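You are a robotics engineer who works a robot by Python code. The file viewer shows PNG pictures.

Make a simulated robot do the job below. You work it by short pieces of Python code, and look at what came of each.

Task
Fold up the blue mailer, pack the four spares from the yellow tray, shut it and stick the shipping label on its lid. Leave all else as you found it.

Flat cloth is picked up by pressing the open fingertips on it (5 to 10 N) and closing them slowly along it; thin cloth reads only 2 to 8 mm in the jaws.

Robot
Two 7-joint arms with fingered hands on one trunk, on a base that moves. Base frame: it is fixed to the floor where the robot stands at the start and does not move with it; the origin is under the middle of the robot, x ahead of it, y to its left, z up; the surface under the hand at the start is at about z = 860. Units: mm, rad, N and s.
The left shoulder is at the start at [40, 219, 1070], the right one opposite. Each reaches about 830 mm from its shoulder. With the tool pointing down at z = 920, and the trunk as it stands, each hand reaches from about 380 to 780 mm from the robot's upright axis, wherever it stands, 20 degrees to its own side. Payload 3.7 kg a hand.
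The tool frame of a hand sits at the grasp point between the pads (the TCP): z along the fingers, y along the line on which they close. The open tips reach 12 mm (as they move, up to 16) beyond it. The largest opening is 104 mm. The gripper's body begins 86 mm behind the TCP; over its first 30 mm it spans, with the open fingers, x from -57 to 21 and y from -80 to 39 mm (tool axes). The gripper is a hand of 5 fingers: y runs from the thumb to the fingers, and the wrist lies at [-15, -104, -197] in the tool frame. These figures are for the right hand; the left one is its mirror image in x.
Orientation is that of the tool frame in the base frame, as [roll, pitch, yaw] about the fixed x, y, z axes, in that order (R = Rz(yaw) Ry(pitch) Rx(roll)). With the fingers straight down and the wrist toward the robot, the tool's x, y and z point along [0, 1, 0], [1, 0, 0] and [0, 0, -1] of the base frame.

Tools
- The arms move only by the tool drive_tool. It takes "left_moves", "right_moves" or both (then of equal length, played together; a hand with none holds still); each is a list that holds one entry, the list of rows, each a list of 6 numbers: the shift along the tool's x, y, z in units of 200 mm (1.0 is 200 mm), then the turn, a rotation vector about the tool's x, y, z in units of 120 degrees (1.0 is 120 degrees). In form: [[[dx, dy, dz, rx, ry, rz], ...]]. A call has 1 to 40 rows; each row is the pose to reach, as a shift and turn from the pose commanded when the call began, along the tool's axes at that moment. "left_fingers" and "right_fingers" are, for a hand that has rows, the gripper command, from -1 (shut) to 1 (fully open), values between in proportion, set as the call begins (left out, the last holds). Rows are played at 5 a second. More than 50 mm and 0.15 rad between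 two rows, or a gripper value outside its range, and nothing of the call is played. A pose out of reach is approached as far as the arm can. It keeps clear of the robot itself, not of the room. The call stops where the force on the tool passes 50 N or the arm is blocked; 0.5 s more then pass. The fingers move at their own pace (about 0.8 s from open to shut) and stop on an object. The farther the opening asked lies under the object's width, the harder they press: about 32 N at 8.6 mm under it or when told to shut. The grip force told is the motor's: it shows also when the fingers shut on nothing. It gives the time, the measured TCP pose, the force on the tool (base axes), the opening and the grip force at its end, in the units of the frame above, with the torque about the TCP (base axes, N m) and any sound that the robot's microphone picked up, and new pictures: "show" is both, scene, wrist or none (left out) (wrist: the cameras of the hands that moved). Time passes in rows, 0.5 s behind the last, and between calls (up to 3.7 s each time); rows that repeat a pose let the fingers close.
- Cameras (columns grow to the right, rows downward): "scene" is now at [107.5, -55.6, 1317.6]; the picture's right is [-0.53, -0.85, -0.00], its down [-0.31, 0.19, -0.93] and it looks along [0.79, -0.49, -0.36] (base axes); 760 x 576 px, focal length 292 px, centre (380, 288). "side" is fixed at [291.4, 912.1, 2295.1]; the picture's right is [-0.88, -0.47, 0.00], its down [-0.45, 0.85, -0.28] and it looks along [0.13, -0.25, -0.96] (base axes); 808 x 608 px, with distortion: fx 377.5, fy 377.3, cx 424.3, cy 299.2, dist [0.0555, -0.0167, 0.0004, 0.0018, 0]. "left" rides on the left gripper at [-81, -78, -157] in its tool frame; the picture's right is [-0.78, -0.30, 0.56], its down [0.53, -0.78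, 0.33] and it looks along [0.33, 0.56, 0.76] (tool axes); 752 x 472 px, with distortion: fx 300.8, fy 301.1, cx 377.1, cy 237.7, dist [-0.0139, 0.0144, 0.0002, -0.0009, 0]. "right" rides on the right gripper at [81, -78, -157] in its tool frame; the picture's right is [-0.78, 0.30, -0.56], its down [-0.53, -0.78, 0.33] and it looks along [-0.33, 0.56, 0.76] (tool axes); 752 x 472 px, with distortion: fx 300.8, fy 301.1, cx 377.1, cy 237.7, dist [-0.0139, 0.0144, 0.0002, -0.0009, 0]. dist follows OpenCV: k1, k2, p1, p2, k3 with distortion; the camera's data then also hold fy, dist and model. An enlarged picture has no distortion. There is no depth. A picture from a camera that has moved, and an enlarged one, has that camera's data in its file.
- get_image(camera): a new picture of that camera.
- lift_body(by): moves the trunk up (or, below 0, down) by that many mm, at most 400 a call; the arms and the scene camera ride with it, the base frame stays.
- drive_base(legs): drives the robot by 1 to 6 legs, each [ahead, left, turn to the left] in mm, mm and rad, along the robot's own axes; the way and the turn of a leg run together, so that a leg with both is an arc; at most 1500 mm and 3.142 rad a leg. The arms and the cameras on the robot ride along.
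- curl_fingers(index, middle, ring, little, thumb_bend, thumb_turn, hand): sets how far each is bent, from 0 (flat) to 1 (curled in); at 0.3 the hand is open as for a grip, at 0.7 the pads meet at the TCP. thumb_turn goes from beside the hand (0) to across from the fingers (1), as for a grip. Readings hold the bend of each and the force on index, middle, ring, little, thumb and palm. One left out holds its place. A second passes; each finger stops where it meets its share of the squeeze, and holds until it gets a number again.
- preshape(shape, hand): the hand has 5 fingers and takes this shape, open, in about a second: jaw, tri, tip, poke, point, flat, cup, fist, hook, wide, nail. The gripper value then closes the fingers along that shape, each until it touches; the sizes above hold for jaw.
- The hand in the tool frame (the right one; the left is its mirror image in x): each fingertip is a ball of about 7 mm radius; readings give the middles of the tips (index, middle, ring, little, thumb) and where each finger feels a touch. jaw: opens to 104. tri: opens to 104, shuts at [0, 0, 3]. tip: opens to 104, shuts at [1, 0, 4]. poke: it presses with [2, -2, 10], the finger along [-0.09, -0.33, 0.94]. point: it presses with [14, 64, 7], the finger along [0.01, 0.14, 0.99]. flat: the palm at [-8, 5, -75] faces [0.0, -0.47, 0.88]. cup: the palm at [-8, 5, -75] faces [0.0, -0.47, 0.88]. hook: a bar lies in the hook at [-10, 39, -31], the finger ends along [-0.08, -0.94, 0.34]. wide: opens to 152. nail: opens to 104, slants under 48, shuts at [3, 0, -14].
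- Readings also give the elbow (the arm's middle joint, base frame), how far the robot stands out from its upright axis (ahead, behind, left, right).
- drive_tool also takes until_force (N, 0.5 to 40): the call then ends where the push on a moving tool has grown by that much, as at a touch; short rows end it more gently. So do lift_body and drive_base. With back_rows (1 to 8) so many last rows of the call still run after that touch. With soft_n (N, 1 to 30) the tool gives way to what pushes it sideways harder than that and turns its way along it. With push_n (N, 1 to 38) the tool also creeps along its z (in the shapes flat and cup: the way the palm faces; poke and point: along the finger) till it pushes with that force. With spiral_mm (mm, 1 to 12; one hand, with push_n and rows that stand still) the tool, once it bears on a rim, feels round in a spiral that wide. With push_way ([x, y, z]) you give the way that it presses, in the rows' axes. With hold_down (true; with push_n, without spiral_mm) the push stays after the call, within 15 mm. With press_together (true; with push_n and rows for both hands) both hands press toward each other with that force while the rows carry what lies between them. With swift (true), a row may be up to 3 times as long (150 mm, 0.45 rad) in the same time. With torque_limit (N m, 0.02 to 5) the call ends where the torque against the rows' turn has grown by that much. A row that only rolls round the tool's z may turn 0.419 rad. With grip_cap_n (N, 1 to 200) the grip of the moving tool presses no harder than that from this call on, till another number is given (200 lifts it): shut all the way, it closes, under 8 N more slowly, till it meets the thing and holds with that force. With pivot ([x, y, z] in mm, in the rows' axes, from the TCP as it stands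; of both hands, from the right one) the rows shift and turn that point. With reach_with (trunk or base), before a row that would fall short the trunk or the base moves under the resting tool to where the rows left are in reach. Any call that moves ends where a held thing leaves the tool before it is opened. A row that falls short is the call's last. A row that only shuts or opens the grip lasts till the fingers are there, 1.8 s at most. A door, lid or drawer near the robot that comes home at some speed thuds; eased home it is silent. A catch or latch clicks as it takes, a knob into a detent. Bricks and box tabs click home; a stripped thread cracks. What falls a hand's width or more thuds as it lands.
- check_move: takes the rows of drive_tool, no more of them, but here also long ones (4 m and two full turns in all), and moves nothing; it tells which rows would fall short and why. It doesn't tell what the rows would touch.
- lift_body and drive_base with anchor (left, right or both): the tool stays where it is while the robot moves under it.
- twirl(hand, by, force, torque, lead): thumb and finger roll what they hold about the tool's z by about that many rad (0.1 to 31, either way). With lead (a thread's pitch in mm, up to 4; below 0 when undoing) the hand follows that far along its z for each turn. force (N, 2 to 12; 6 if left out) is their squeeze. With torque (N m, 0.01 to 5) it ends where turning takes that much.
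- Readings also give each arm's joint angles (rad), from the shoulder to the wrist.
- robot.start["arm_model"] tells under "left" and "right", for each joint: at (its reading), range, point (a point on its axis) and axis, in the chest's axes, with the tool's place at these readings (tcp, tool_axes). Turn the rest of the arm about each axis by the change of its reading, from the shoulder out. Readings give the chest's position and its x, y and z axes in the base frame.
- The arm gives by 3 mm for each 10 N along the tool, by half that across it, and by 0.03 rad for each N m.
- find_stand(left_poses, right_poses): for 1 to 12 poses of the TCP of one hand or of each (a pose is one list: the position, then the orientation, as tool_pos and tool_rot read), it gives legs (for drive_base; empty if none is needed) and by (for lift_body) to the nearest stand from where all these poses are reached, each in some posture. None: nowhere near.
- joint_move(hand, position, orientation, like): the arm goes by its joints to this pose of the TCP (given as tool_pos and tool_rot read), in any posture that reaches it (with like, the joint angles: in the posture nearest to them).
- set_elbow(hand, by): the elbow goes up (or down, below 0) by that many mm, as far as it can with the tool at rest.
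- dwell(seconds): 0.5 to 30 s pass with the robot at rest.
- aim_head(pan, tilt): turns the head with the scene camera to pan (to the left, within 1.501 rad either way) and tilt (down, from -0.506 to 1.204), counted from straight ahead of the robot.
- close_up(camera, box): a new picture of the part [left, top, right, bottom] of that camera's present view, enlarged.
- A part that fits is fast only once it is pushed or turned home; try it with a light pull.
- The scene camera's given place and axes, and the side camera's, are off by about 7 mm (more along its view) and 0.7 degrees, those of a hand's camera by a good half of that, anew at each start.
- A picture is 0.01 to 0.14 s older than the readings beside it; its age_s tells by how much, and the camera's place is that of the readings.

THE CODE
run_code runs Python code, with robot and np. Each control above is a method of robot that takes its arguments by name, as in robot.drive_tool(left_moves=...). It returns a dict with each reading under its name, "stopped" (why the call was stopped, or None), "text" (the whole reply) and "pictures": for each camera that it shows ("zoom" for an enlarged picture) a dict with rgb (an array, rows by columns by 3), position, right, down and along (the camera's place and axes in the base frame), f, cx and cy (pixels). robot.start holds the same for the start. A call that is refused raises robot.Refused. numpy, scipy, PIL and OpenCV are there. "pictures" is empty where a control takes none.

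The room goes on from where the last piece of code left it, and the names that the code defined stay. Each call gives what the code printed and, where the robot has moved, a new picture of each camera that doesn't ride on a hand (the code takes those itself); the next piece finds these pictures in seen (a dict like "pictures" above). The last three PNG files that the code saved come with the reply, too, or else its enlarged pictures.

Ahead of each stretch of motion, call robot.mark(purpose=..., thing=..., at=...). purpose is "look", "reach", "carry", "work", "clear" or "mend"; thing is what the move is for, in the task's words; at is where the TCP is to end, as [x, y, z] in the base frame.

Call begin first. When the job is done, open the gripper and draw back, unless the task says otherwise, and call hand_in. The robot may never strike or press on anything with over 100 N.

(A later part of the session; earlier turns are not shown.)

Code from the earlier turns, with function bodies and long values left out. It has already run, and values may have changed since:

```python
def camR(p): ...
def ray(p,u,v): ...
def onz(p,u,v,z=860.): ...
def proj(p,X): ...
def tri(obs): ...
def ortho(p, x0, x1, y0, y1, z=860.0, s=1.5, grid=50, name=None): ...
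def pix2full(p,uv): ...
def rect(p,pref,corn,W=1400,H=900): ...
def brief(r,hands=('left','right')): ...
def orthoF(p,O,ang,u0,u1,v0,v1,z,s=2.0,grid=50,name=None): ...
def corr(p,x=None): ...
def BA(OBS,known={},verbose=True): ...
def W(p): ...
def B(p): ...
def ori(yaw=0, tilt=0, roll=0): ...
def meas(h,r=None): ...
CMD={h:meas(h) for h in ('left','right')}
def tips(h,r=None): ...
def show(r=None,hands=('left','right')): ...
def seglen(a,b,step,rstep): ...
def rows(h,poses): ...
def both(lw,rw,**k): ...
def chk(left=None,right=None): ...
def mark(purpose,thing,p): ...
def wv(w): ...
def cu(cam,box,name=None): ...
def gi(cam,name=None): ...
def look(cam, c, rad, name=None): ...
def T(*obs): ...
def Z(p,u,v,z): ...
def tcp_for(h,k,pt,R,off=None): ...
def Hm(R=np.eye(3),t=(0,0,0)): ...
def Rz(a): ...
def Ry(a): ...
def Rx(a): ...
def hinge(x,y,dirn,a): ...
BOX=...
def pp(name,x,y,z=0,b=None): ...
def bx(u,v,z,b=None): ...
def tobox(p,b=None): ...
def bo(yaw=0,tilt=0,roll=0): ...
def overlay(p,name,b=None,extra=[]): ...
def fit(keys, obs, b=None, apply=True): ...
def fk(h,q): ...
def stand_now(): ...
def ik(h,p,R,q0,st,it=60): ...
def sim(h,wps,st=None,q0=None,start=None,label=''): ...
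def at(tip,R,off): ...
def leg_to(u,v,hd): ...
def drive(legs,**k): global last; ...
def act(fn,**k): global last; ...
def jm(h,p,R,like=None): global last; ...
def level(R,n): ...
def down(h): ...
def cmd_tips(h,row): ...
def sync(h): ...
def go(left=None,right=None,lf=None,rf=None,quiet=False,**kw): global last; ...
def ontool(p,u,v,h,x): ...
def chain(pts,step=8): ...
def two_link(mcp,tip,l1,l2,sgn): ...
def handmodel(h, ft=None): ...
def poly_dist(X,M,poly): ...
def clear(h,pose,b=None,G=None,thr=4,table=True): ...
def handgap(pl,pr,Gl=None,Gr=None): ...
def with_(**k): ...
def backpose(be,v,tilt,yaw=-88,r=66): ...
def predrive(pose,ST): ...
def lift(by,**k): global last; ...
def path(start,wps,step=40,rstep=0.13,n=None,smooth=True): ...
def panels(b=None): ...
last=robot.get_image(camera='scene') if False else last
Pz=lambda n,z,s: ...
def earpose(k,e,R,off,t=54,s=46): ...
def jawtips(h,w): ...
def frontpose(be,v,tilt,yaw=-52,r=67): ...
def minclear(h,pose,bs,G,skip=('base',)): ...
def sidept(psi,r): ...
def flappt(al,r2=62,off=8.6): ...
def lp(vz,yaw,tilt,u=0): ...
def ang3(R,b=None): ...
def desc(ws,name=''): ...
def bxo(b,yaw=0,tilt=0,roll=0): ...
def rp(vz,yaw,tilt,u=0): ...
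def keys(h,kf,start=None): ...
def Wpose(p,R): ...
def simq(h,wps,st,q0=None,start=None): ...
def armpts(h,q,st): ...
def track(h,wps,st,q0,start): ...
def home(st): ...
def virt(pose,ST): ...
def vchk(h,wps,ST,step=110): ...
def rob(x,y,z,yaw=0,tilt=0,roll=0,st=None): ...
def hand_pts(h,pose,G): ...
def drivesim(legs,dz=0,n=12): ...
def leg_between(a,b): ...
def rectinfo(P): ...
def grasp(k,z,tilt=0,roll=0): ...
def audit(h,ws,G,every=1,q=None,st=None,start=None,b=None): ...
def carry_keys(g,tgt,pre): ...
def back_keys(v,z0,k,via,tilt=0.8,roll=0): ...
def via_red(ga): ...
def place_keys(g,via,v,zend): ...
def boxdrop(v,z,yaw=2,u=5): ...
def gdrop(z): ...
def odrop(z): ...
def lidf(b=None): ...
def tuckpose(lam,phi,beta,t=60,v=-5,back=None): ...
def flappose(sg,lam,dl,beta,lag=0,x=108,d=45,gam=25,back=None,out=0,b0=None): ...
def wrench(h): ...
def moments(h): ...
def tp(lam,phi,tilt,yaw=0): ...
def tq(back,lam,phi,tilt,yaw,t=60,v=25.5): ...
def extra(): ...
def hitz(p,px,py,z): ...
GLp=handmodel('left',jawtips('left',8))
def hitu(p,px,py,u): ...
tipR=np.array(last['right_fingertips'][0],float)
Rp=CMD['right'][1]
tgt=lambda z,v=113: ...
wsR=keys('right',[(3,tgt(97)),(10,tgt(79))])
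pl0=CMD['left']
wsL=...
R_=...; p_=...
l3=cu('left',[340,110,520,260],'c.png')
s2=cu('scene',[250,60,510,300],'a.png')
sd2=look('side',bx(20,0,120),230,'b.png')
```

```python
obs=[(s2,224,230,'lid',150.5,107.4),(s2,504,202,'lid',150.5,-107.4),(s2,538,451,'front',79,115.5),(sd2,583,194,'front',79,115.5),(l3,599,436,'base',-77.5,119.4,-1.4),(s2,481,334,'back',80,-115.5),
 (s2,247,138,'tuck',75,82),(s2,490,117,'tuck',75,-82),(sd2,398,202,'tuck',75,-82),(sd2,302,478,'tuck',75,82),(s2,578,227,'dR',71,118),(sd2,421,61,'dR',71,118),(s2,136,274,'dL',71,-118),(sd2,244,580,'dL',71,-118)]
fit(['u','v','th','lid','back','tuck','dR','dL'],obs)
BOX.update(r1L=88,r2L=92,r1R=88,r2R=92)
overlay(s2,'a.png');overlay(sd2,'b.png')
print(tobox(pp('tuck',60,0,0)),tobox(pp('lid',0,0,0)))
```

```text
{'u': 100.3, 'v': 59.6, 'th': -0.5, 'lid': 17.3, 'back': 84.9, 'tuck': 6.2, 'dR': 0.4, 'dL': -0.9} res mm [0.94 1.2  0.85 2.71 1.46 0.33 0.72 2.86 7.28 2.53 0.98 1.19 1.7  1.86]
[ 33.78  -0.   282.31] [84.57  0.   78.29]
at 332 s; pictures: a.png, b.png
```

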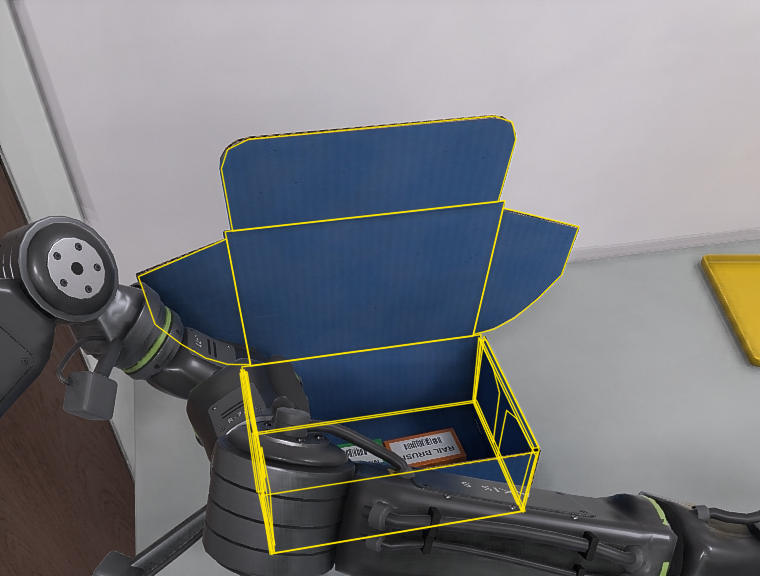

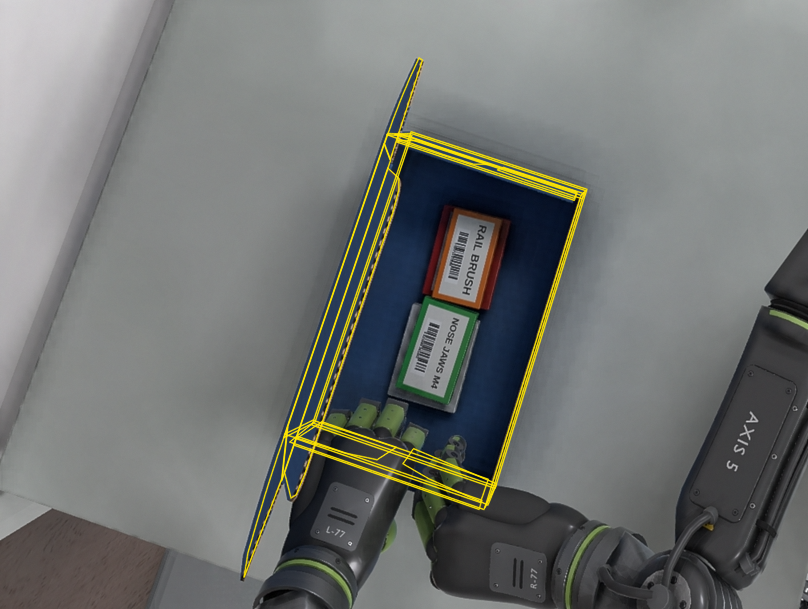

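```python
l0,f0=BOX['lid'],BOX['tuck']
pre=tuckpose(l0,f0,8,t=96)[0]; gr=tuckpose(l0,f0,10,t=60)[0]
wsR=keys('right',[(2,(bx(-60,100,125),bo(13,20,-17))),(6,(bx(-55,35,255),bo(4,24,-6))),(9,(bx(-12,0,322),bo(0,26,0))),(11,pre),(15,gr)])
G46=handmodel('right',jawtips('right',44))
q=audit('right',wsR,G46)
print([handgap(CMD['left'],w_,GLp,G46)[0] for w_ in wsR])
KF=[(11,18,22),(6,32,25),(7,48,16),(11,72,0),(14,94,-15)]
G3=handmodel('right',jawtips('right',3))
for lam,phi,be in KF:
    po,b_=tuckpose(lam,phi,be); q,e1_,e2_,J=ik('right',*po,q,stand_now())
    print(lam,phi,be,tobox(po[0]).round(1),ang3(po[1]).round(0),'q',q.round(2),'e',round(e1_,1),'elbow',J[3].round(0),'wrist',J[5].round(0),handgap(CMD['left'],po,GLp,G3),clear('right',po,b_,G3,5))
chk(right=path(CMD['right'],[wsR[1],wsR[5],wsR[8],gr]+[tuckpose(*k)[0] for k in KF],step=100,rstep=0.4,smooth=False))
```

```text
1 [ 42. 164. 966.] hand-box 7 front arm-box 115 hand-card 505 arm-card 234  m 0.48/6 e0 elbow [-202. -115. 1038.]
 2 [ 41. 160. 988.] hand-box 28 front arm-box 134 hand-card 502 arm-card 232  m 0.44/6 e0 elbow [-199. -117. 1046.]
 3 [  42.  150. 1016.] hand-box 55 front arm-box 150 hand-card 492 arm-card 227  m 0.41/6 e0 elbow [-197. -123. 1056.]
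 4 [  42.  132. 1051.] hand-box 59 tuck arm-box 150 hand-card 477 arm-card 220  m 0.36/6 e0 elbow [-195. -133. 1068.]
 5 [  44.  112. 1087.] hand-box 48 tuck arm-box 154 hand-card 463 arm-card 212  m 0.32/6 e0 elbow [-194. -143. 1080.]
 6 [  46.   95. 1118.] hand-box 43 tuck arm-box 161 hand-card 449 arm-card 208  m 0.30/6 e0 elbow [-193. -151. 1092.]
 7 [  54.   81. 1147.] hand-box 37 tuck arm-box 165 hand-card 439 arm-card 206  m 0.29/6 e0 elbow [-191. -155. 1105.]
 8 [  71.   68. 1173.] hand-box 30 tuck arm-box 163 hand-card 433 arm-card 207  m 0.32/6 e0 elbow [-188. -156. 1119.]
 9 [  88.   60. 1185.] hand-box 29 tuck arm-box 156 hand-card 429 arm-card 209  m 0.36/6 e0 elbow [-187. -155. 1125.]
10 [ 108.   56. 1183.] hand-box 25 tuck arm-box 139 hand-card 426 arm-card 211  m 0.42/6 e0 elbow [-186. -152. 1126.]
11 [ 123.   54. 1179.] hand-box 24 tuck arm-box 126 hand-card 422 arm-card 213  m 0.47/6 e0 elbow [-185. -150. 1126.]
12 [ 127.   54. 1174.] hand-box 19 tuck arm-box 119 hand-card 419 arm-card 213  m 0.50/6 e0 elbow [-185. -150. 1122.]
13 [ 131.   54. 1166.] hand-box 17 tuck arm-box 111 hand-card 416 arm-card 211  m 0.52/6 e0 elbow [-187. -150. 1117.]
14 [ 133.   54. 1157.] hand-box 18 tuck arm-box 103 hand-card 412 arm-card 209  m 0.54/6 e0 elbow [-189. -152. 1110.]
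15 [ 134.   54. 1145.] hand-box 19 tuck arm-box 96 hand-card 407 arm-card 206  m 0.57/6 e0 elbow [-192. -154. 1101.]
[-1, 6, 19, 53, 92, 127, 151, 172, 184, 185, 183, 180, 174, 166, 156]
11 18 22 [ 44.7  -5.  282.8] [ -0. -46.   0.] q [ 1.13  0.3  -0.93  1.79  0.04 -1.21  0.92] e 0.0 elbow [-213. -168. 1061.] wrist [ -70.   41. 1208.] (145, 'camera', 'camera') ['index-tuck -2', 'middle-tuck 1', 'ring-tuck 0', 'little-tuck -2', 'thumb-tuck -1']
6 32 25 [ 49.5  -5.  279.1] [ -0. -58.   0.] q [ 1.02  0.31 -0.95  1.81 -0.26 -1.03  1.05] e 0.0 elbow [-231. -170. 1029.] wrist [ -73.   41. 1158.] (118, 'camera', 'camera') ['index-tuck -3', 'middle-tuck 1', 'ring-tuck 0', 'little-tuck -3', 'thumb-tuck -1']
7 48 16 [ 33.6  -5.  267.3] [  0. -66.  -0.] q [ 0.89  0.33 -0.96  1.86 -0.53 -0.95  1.18] e 0.1 elbow [-254. -171.  998.] wrist [ -89.   41. 1115.] (106, 'camera', 'camera') ['index-tuck -1', 'middle-tuck 1', 'ring-tuck 1', 'little-tuck -1', 'thumb-tuck -0']
11 72 0 [ 10.3  -5.  240.5] [ -0. -78.   0.] q [ 0.69  0.33 -0.94  1.84 -1.05 -0.81  1.47] e 0.0 elbow [-295. -162.  952.] wrist [-104.   42. 1043.] (104, 'camera', 'camera') ['index-tuck 0', 'middle-tuck 0', 'ring-tuck 1', 'little-tuck 3', 'thumb-tuck 1']
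14 94 -15 [  2.7  -5.  213.5] [ -0. -88.   0.] q [ 0.6   0.31 -0.96  1.7  -1.55 -0.81  1.89] e 0.1 elbow [-314. -151.  933.] wrist [-98.  42. 979.] (98, 'palm', 'thumb') ['index-tuck -1', 'middle-tuck -1', 'ring-tuck 1', 'thumb-tuck 2']
every row is in reach
right fingertips at the last pose, as now bent (base frame): [[393.0, 1133.0, 1077.0], [396.0, 1115.0, 1078.0], [398.0, 1099.0, 1080.0], [388.0, 1082.0, 1082.0], [390.0, 1124.0, 1083.0]]
at 332 s; pictures: scene, side
```

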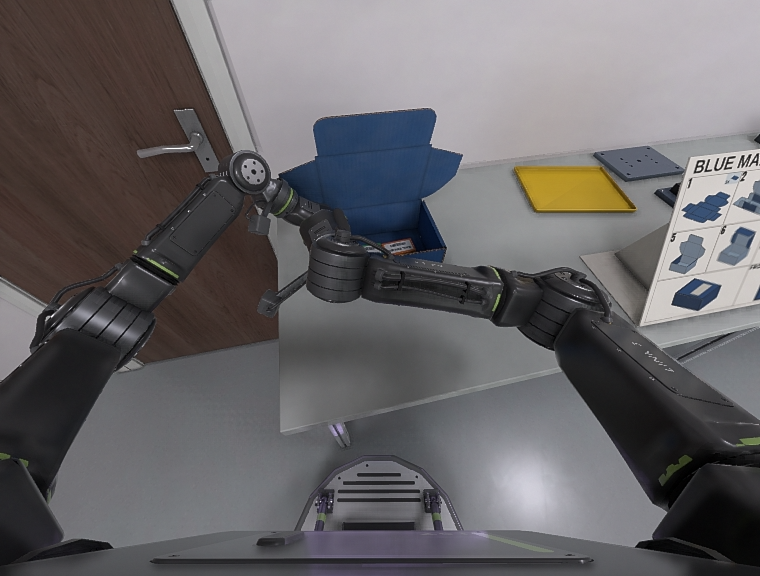

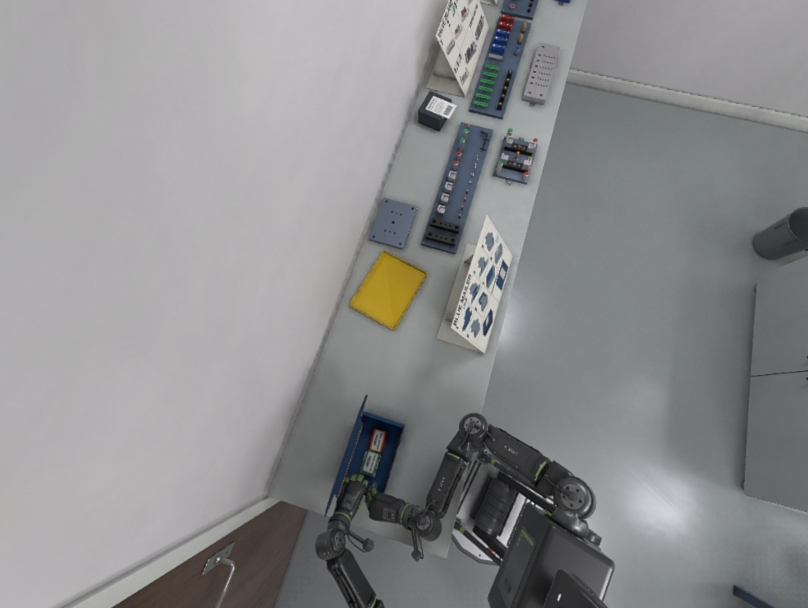

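```python
wsR=keys('right',[(2,(bx(-63,100,125),bo(13,20,-17))),(6,(bx(-55,35,255),bo(4,24,-6))),(9,(bx(-12,0,322),bo(0,26,0))),(11,pre),(15,gr)])
wsL=keys('left',[(3,(bx(-2,117,30),bo(-90,0))),(4,(bx(-2,117,30),bo(-90,0)))])
mark('reach','blue mailer tuck flap',gr[0])
go(left=wsL,right=wsR[:4],lf=-1,grip_cap_n=20); print(extra())
go(right=wsR[4:],rf=wv(40)); print(extra())
show(hands=['left'])
r3=gi('right','a.png'); overlay(r3,'b.png')
sd2=look('side',bx(20,0,200),200); overlay(sd2,'c.png')
```

```text
t 333.1 stopped: None chest z 1178.1 []
  left p [ 99.81 176.95 892.6 ] err [ 0.37  0.09 -0.38] 0.4 F [-0.55  0.32  0.3 ] w 10.5 elbow [-108.44  465.92 1034.1 ] ff [8.6, 3.7, 2.3, 0.8, 15.2, 0.0]
     q [0.998, 0.466, -0.819, 1.283, 1.401, -1.363, -0.819]
  right p [  40.1   131.43 1055.6 ] err [-0.06 -1.29  4.81] 0.3 F [-0.25  0.26 -0.3 ] w 0.0 elbow [-192.73 -132.62 1069.5 ] ff [0.1, 0.0, 0.0, 0.0, 0.0, 0.1]
     q [1.19, 0.169, -1.114, 1.946, 0.307, -1.669, 0.826]
  TEXT: left joints allow a turn about the tool's z of: [1.047, -1.396] | right joints allow a turn about the tool's z of: [0.524, -3.84]
[]
t 335.8 stopped: None chest z 1178.1 []
  right p [ 132.84   52.83 1145.1 ] err [-0.81 -1.66 -0.01] 0.1 F [ 0.69  0.37 -0.1 ] w 39.5 elbow [-195.89 -155.97 1101.5 ] ff [0.0, 0.1, 0.1, 0.0, 0.0, 0.0]
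     q [1.281, 0.237, -0.871, 1.688, 0.387, -1.454, 0.78]
  TEXT: right joints allow a turn about the tool's z of: [1.047, -2.269]
[]
t 335.8 stopped: None chest z 1178.1 []
  left p [ 99.81 176.95 892.5 ] err [ 0.37  0.09 -0.48] 0.3 F [ 0.02 -0.41 -0.5 ] w 11.2 elbow [-110.13  467.09 1031.2 ] ff [9.3, 3.5, 2.5, 0.8, 15.8, 0.0]
     q [0.998, 0.466, -0.817, 1.286, 1.401, -1.363, -0.815]
  TEXT: right joints allow a turn about the tool's z of: [1.047, -2.269]
at 336 s; pictures: scene, side, a.png, b.png, c.png
```

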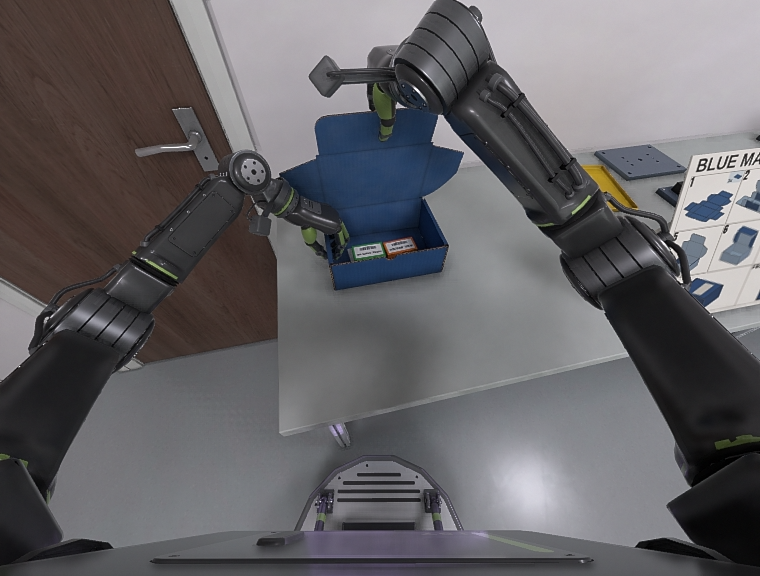

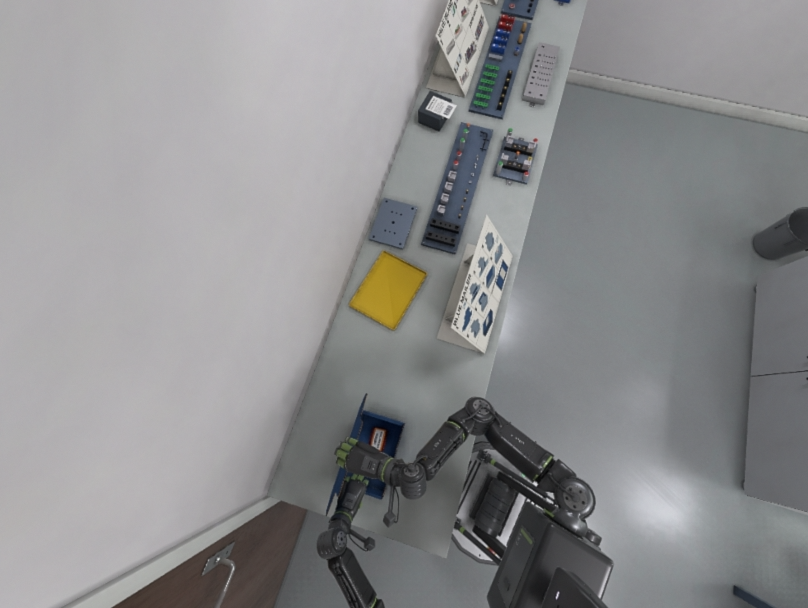

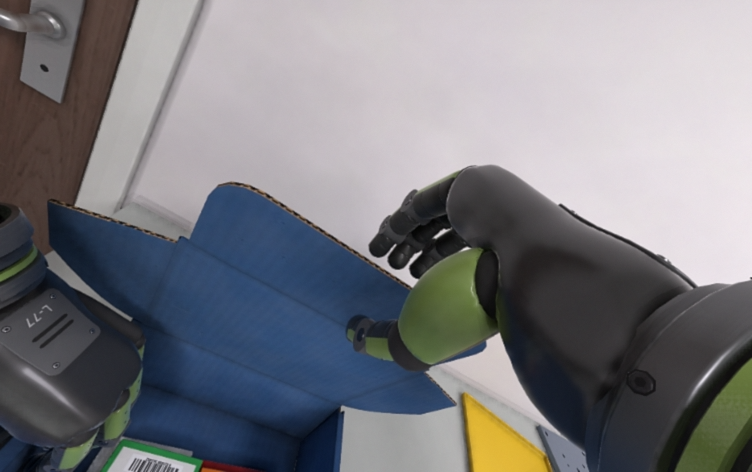

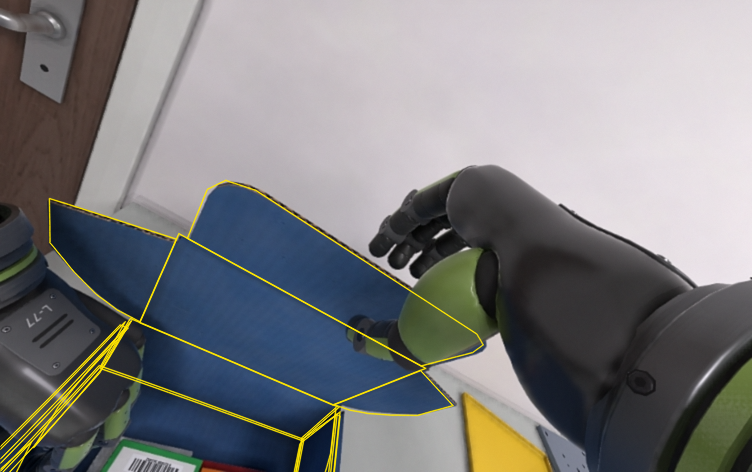

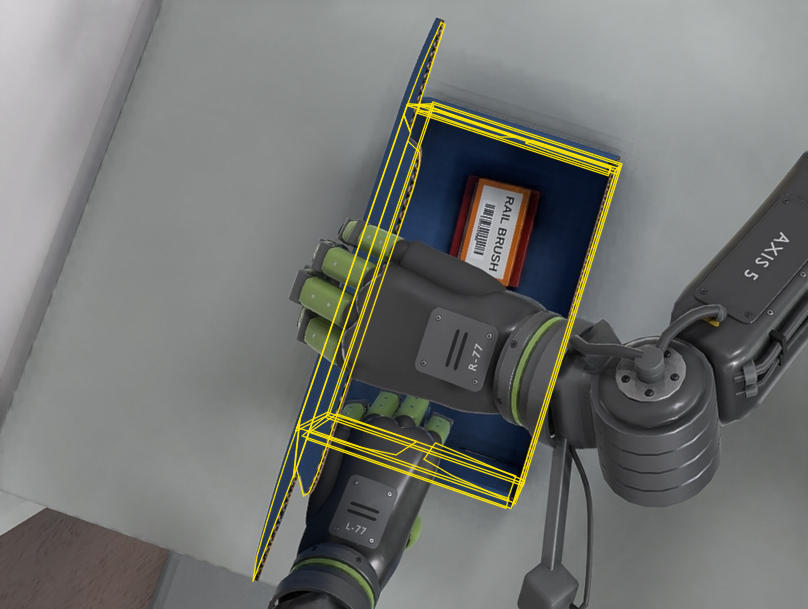

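```python
BOX['v']-=2.5
tp=lambda lam,phi,be: tuckpose(lam,phi,be,v=-3)[0]
g0=CMD['right']
ws=keys('right',[(5,g0),(9,tp(11,18,22)),(12,tp(6,32,25)),(16,tp(7,50,16))])
mark('work','blue mailer tuck flap',tp(14,94,-15)[0])
go(right=ws,rf=-1,grip_cap_n=33); print(extra()); show(hands=['left'])
print(moments('right'))
r3=gi('right','a.png'); b_=with_(lid=7,tuck=50); overlay(r3,'b.png',b_)
l3=gi('left'); overlay(l3,'c.png',b_)
```

```text
t 340.9 stopped: None chest z 1179.5 []
  right p [ 131.43   54.86 1129.5 ] err [-1.26  1.3   0.73] 1.0 F [-2.41  0.2   1.2 ] w 0.2 elbow [-261.38 -174.02  992.2 ] ff [18.6, 5.7, 5.9, 5.2, 36.8, 0.0]
     q [0.869, 0.337, -0.953, 1.868, -0.576, -0.911, 1.187]
  TEXT: right joints allow a turn about the tool's z of: [1.222, -3.84]
[]
t 340.9 stopped: None chest z 1179.5 []
  left p [ 99.98 176.81 892.7 ] err [ 0.54 -0.05 -0.28] 0.2 F [ 2.8  -0.79  0.3 ] w 11.2 elbow [-108.96  466.84 1032.5 ] ff [9.7, 3.1, 2.6, 0.9, 16.0, 0.0]
     q [0.995, 0.464, -0.819, 1.279, 1.4, -1.36, -0.822]
  TEXT: right joints allow a turn about the tool's z of: [1.222, -3.84]
(array([-2.4,  0.2,  1.2]), array([-0.16,  0.35,  0.26]), {'tuck': 0.275, 'lid': -0.041, 'back': -0.242})
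at 341 s; pictures: scene, side, a.png, b.png, c.png
```

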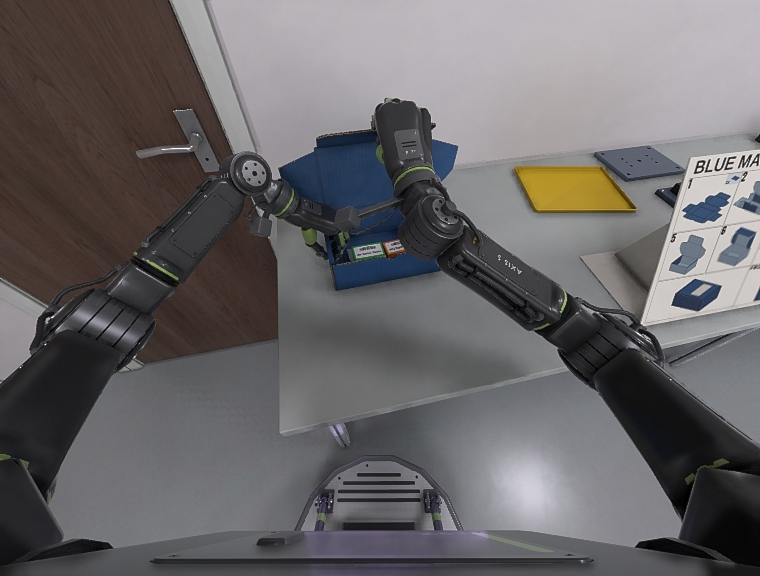

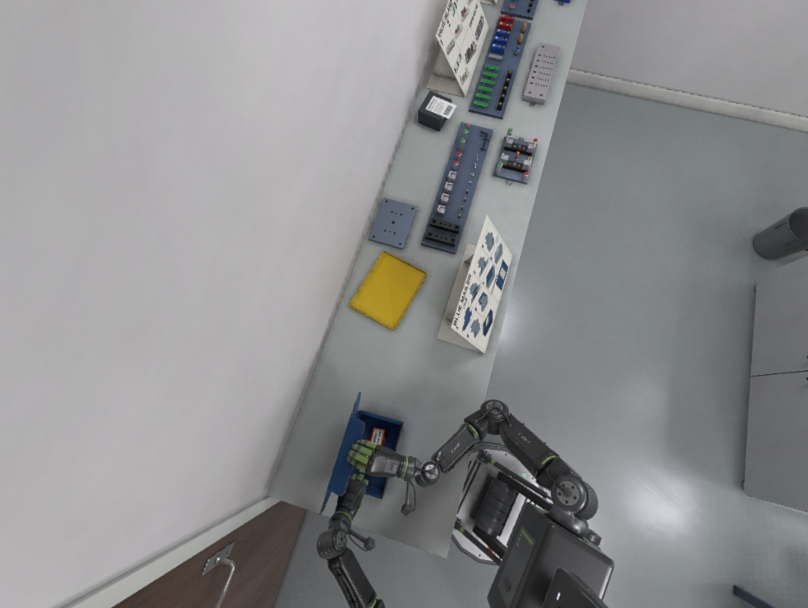

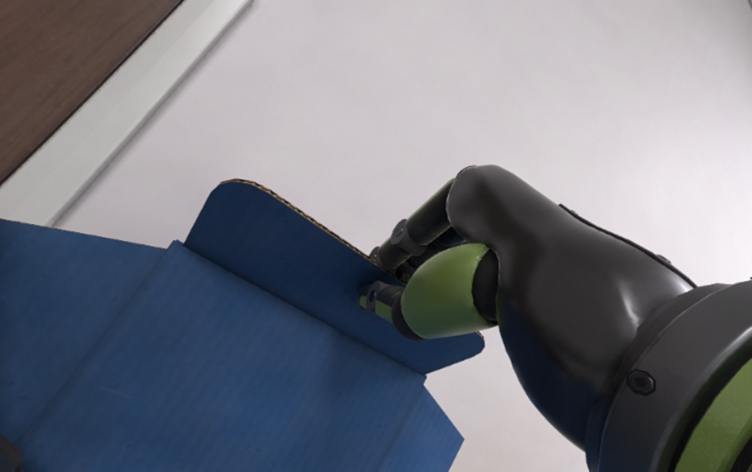

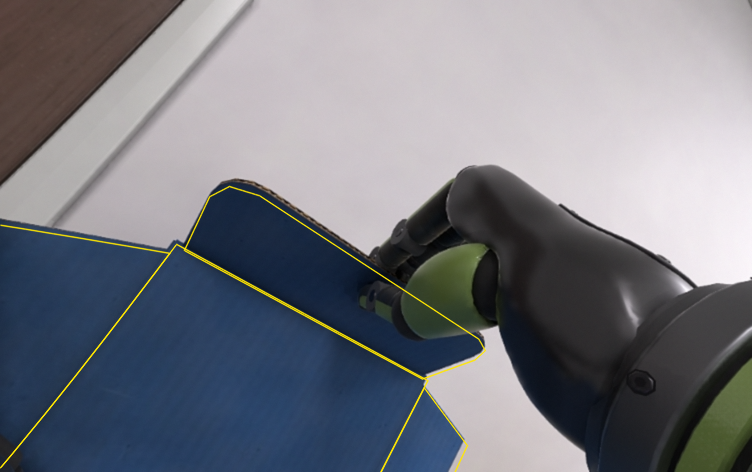

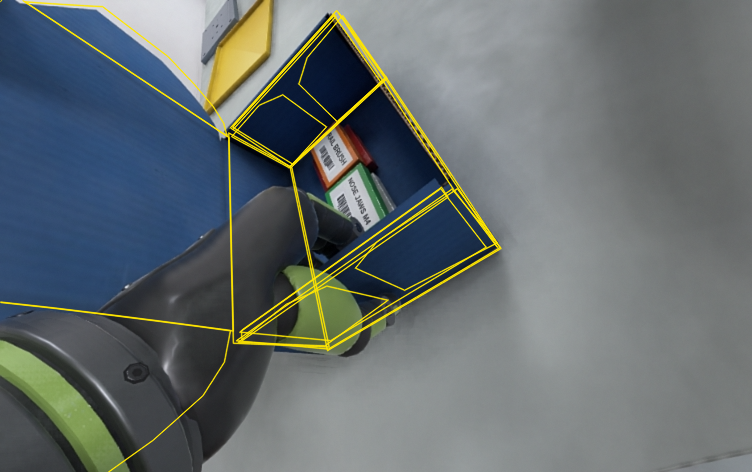

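```python
ws=keys('right',[(4,tp(10,72,2)),(8,tp(13,95,-14)),(9,tp(13,95,-14))])
go(right=ws,grip_cap_n=16); print(extra()); show(hands=['left'])
print(moments('right'))
r3=gi('right','a.png'); b_=with_(lid=13,tuck=95); overlay(r3,'b.png',b_)
sd2=look('side',bx(20,0,200),200); overlay(sd2,'c.png',b_)
```

```text
t 343.0 stopped: None chest z 1179.2 []
  right p [ 103.94   55.31 1079.2 ] err [-1.54  1.44  2.75] 0.5 F [-2.21  1.18  4.7 ] w 0.2 elbow [-311.59 -154.71  938.4 ] ff [13.6, 2.3, 3.0, 0.0, 14.3, 0.0]
     q [0.625, 0.321, -0.998, 1.686, -1.567, -0.838, 1.916]
  TEXT: right joints allow a turn about the tool's z of: [1.222, -3.84]
[]
t 343.0 stopped: None chest z 1179.2 []
  left p [ 99.77 176.75 892.4 ] err [ 0.33 -0.1  -0.58] 0.2 F [ 0.54 -1.34 -0.3 ] w 10.8 elbow [-108.27  464.76 1034.1 ] ff [10.9, 3.4, 2.4, 0.1, 15.4, 0.1]
     q [0.997, 0.461, -0.819, 1.271, 1.401, -1.36, -0.824]
  TEXT: right joints allow a turn about the tool's z of: [1.222, -3.84]
(array([-2.2,  1.2,  4.7]), array([-0.05, -0.07,  0.07]), {'tuck': 0.18, 'lid': 0.004, 'back': -0.206})
at 343 s; pictures: scene, side, a.png, b.png, c.png
```

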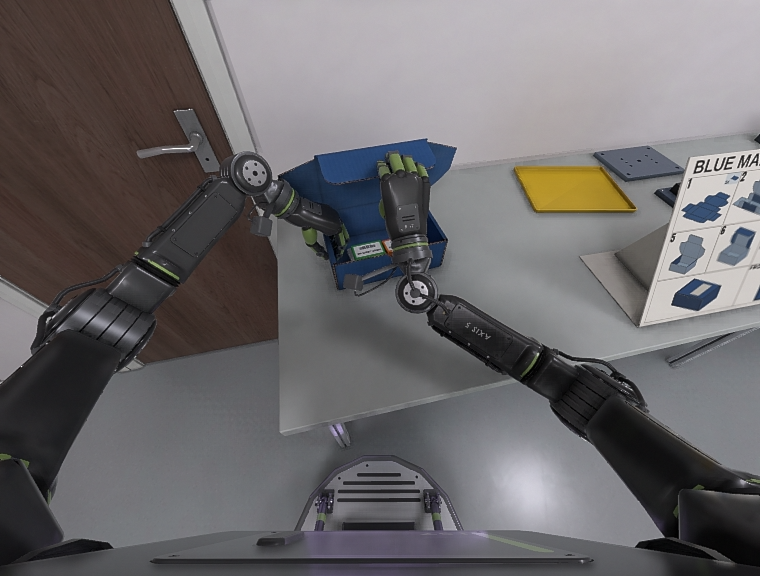

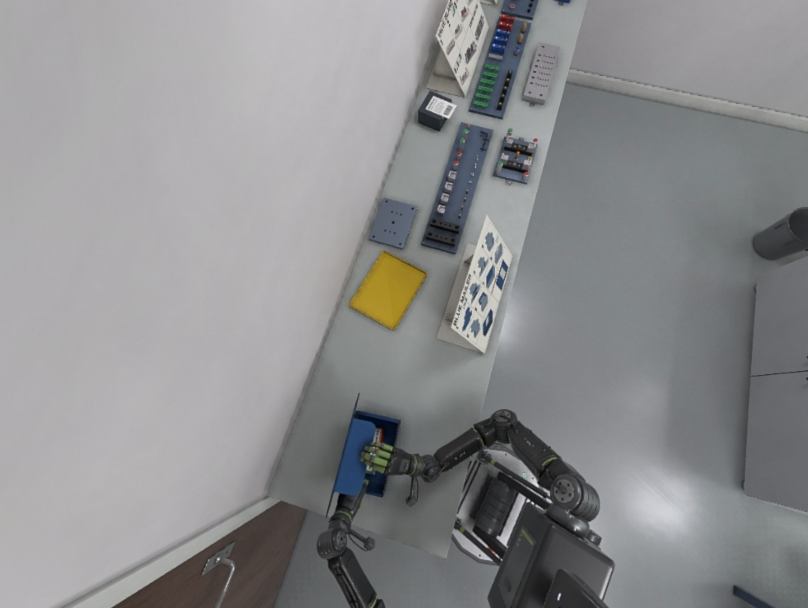

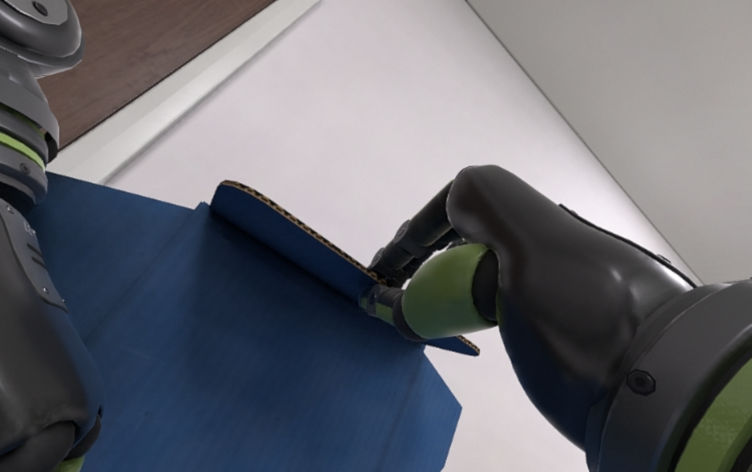

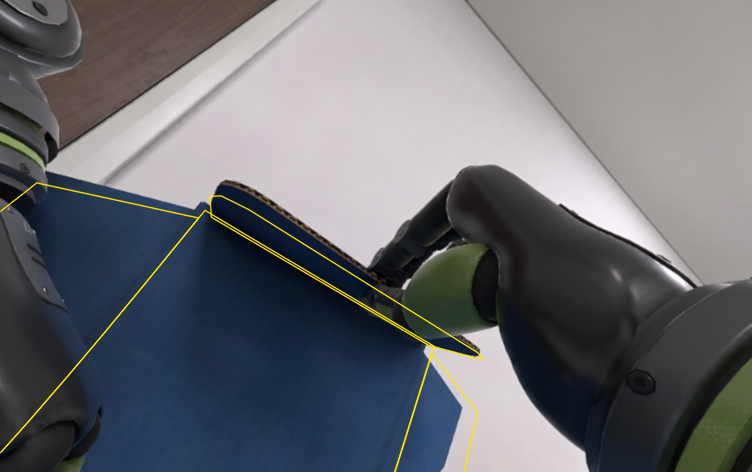

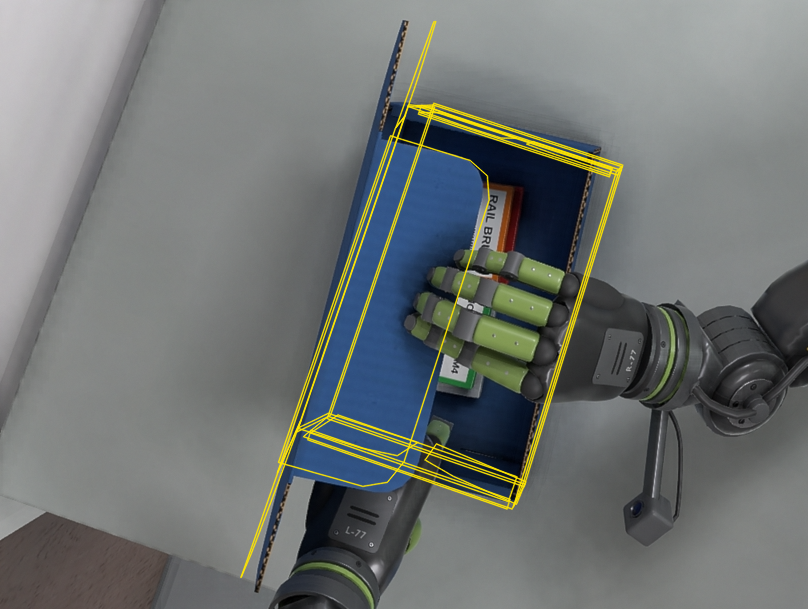

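```python
s2=cu('scene',[250,60,510,300],'a.png')
sd2=look('side',bx(20,0,120),230,'b.png')
l3=gi('left','c.png')
```

```text
at 343 s; pictures: a.png, b.png, c.png
```

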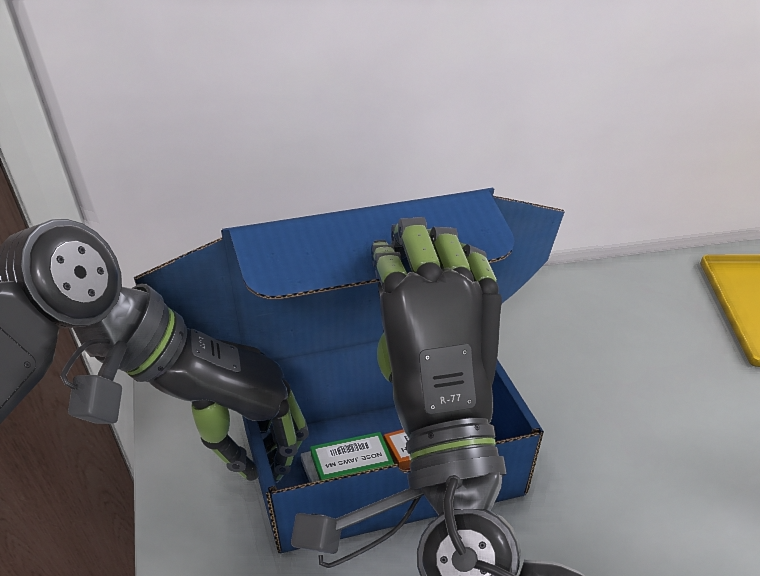

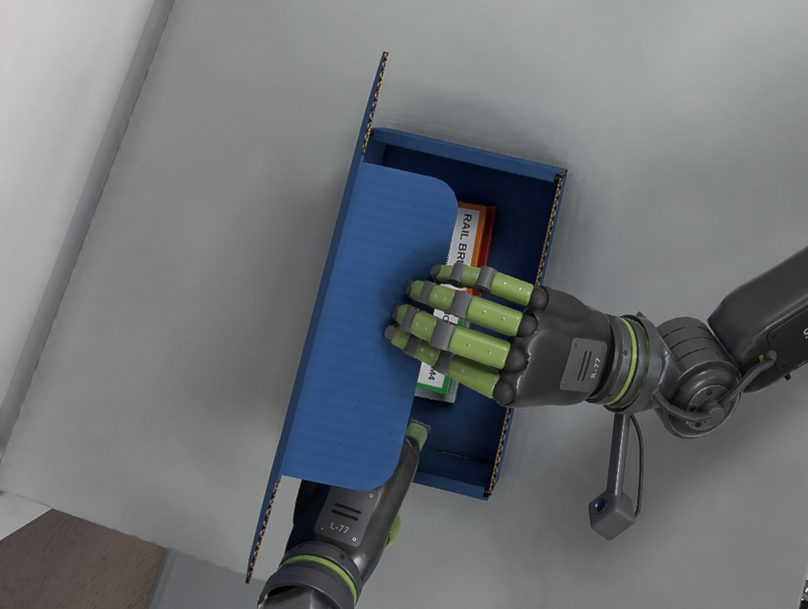

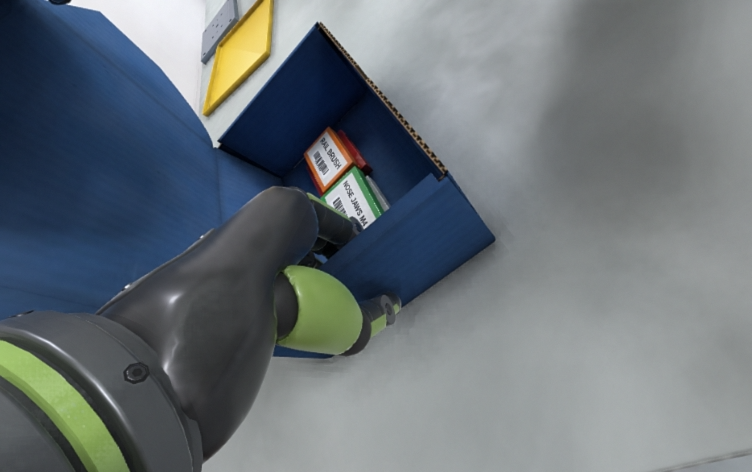

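```python
BOX.update(tuck=92,lid=13,th=4)
obs=[(s2,222,229,'lid',150.5,107.4,0),(s2,493,188,'lid',150.5,-107.4,0),(s2,540,431,'front',79,115.5),(s2,273,491,'front',79,-115.5),(sd2,562,176,'front',79,115.5),(sd2,488,493,'front',79,-115.5),(l3,495,240,'base',-77.5,119.4,-1.4),(s2,280,552,'base',-77.5,119.4,-1.4),
 (s2,270,297,'tuck',75,82),(s2,497,265,'tuck',75,-82),(sd2,457,202,'tuck',75,-82),(s2,563,210,'dR',71,118),(sd2,386,53,'dR',71,118),(s2,135,278,'dL',71,-118),(sd2,248,582,'dL',71,-118),(l3,218,147,'back',80,-115.5)]
fit(['u','v','th','lid','back','tuck','dR','dL'],obs)
overlay(s2,'a.png');overlay(sd2,'b.png')
print(tobox(meas('right')[0]),tobox(pp('tuck',60,0,0)),stand_now())
```

```text
{'u': 110.7, 'v': 55.9, 'th': 4.3, 'lid': 15.6, 'back': 85.7, 'tuck': 91.8, 'dR': -0.5, 'dL': -1.2} res mm [0.61 1.21 2.34 1.64 1.99 0.91 1.72 1.56 6.94 2.07 6.59 0.86 1.32 0.62 1.04 0.46]
[ -6.77  -0.12 216.4 ] [ -4.45  -0.   212.3 ] (np.float64(-465.3729210084048), np.float64(188.85283700831314), np.float64(-12.35473082306154), 1179.2)
at 343 s; pictures: a.png, b.png
```

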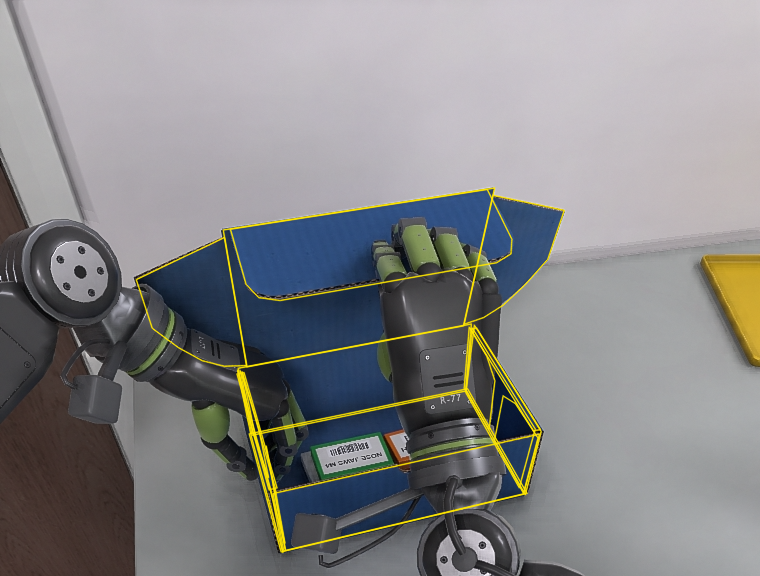

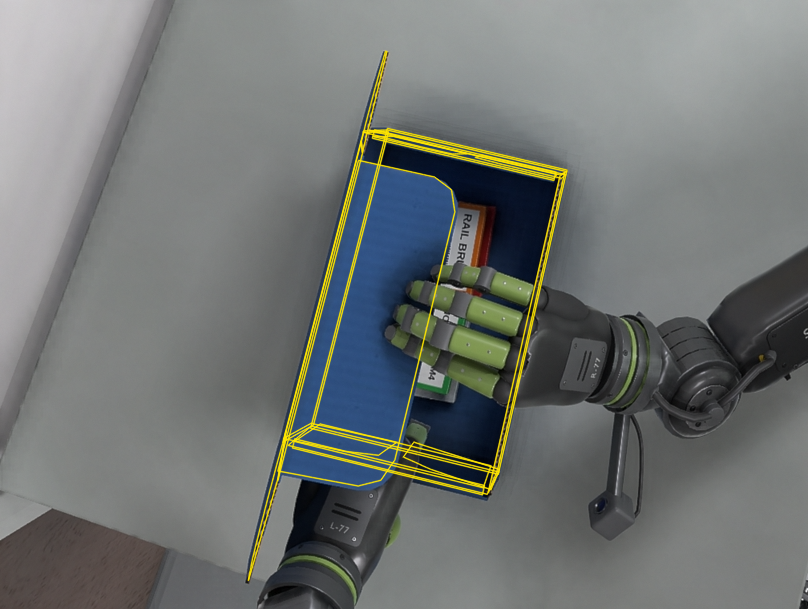

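```python
def flapkeys(g0,g1,lagE,x=108,d=50,be=0,b0=None):
    K=[(17,0,-5,g0,0),(9,18,-15,g0,0),(4,40,0,g0,be*0.3),(3,70,lagE*0.6,g0,be*0.7),(5,95,lagE,g0,be),(25,95,lagE,(g0+g1)/2,be),(42,93,lagE,g1,be)]
    return {h:[flappose(sg,lam,dl,bb,lag=lg,x=x,d=d,gam=g,b0=b0) for lam,dl,lg,g,bb in K] for h,sg in(('left',1),('right',-1))}
Gp={h:handmodel(h,jawtips(h,3)) for h in('left','right')}
def evalflap(g0,g1,lagE,st,b0,be=0,verbose=False,**k):
    FK=flapkeys(g0,g1,lagE,be=be,b0=b0,**k); out={}
    for h in('left','right'):
        tr=track(h,[p for p,_ in FK[h]],st,last[h+'_joint angles'],CMD[h])
        cl=min(minclear(h,p,[panels(b_)],Gp[h],skip=('base','dL' if h=='left' else 'dR')) for p,b_ in FK[h])
        out[h]=(round(min(t['mg'] for t in tr),2),[t['j'] for t in tr][int(np.argmin([t['mg'] for t in tr]))],round(max(t['err'] for t in tr)),round(min(t['card'] for t in tr)),cl,round(min(t['J'][3][2] for t in tr)))
        if verbose:
            for t,(p,_) in zip(tr,FK[h]): print(h,t['q'].round(2),'elbow',t['J'][3].round(0),'wrist',t['J'][5].round(0),'card',round(t['card']),'ws',round(np.linalg.norm(t['J'][5]-t['J'][1])))
    gap=min(handgap(a[0],b_[0],Gp['left'],Gp['right']) for a,b_ in zip(FK['left'],FK['right']))
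    return out,gap
b0=with_(tuck=66)
st0=stand_now(); st1=(-455,14,4.3,1180)
for g0,g1 in[(30,25),(50,35),(65,45),(80,55)]:
    for lagE in(25,38):
        for st in(st0,st1):
            print(g0,g1,lagE,'now' if st is st0 else 'sq',*evalflap(g0,g1,lagE,st,b0,be=15 if g0<40 else 5))
```

```text
30 25 25 now {'left': (np.float64(0.02), 6, 15, 533, (6.1, 'tuck'), 1010), 'right': (np.float64(0.06), 7, 0, 169, (6.1, 'tuck'), 1173)} (91, 'camera', 'camera')
30 25 25 sq {'left': (np.float64(0.04), 6, 0, 532, (6.1, 'tuck'), 960), 'right': (np.float64(0.03), 6, 0, 71, (6.1, 'tuck'), 945)} (91, 'camera', 'camera')
30 25 38 now {'left': (np.float64(0.02), 6, 0, 559, (9.6, 'tuck'), 1005), 'right': (np.float64(0.3), 7, 0, 169, (9.6, 'tuck'), 1173)} (99, 'camera', 'camera')
30 25 38 sq {'left': (np.float64(0.16), 6, 0, 559, (9.6, 'tuck'), 961), 'right': (np.float64(0.13), 6, 0, 71, (9.6, 'tuck'), 947)} (99, 'camera', 'camera')
50 35 25 now {'left': (np.float64(0.05), 6, 0, 505, (17.9, 'tuck'), 926), 'right': (np.float64(0.02), 7, 0, 148, (17.9, 'tuck'), 1109)} (48, 'flange', 'flange')
50 35 25 sq {'left': (np.float64(0.19), 6, 0, 505, (17.9, 'tuck'), 941), 'right': (np.float64(0.19), 6, 0, 42, (17.9, 'tuck'), 989)} (48, 'flange', 'flange')
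50 35 38 now {'left': (np.float64(0.17), 6, 0, 540, (23.2, 'tuck'), 916), 'right': (np.float64(0.02), 7, 0, 148, (23.2, 'tuck'), 1139)} (82, 'camera', 'camera')
50 35 38 sq {'left': (np.float64(0.37), 6, 0, 540, (23.2, 'tuck'), 936), 'right': (np.float64(0.41), 6, 0, 42, (23.2, 'tuck'), 986)} (82, 'camera', 'camera')
65 45 25 now {'left': (np.float64(0.18), 2, 0, 513, (14.0, 'sL'), 878), 'right': (np.float64(0.02), 7, 0, 127, (14.0, 'sR'), 1039)} (67, 'flange', 'flange')
65 45 25 sq {'left': (np.float64(0.49), 4, 0, 513, (14.0, 'sL'), 891), 'right': (np.float64(0.34), 7, 0, 48, (14.0, 'sR'), 952)} (67, 'flange', 'flange')
65 45 38 now {'left': (np.float64(0.27), 2, 0, 554, (21.4, 'r1L'), 871), 'right': (np.float64(0.02), 7, 0, 127, (21.4, 'r1R'), 1059)} (120, 'camera', 'camera')
65 45 38 sq {'left': (np.float64(0.43), 4, 0, 554, (21.4, 'r1L'), 889), 'right': (np.float64(0.37), 3, 0, 48, (21.4, 'r1R'), 954)} (120, 'camera', 'camera')
80 55 25 now {'left': (np.float64(0.02), 2, 0, 520, (10.8, 'r1L'), 880), 'right': (np.float64(0.02), 7, 13, 139, (10.8, 'r1R'), 955)} (80, 'flange', 'flange')
80 55 25 sq {'left': (np.float64(0.14), 2, 0, 520, (10.8, 'r1L'), 875), 'right': (np.float64(0.38), 7, 0, 18, (10.8, 'r1R'), 878)} (80, 'flange', 'flange')
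80 55 38 now {'left': (np.float64(0.02), 2, 0, 565, (17.5, 'r1L'), 880), 'right': (np.float64(0.02), 7, 13, 139, (17.5, 'r1R'), 962)} (156, 'camera', 'camera')
80 55 38 sq {'left': (np.float64(0.27), 2, 0, 565, (17.5, 'r1L'), 866), 'right': (np.float64(0.49), 4, 0, 18, (17.5, 'r1R'), 878)} (156, 'camera', 'camera')
at 343 s; pictures: none, as the robot has not moved
```

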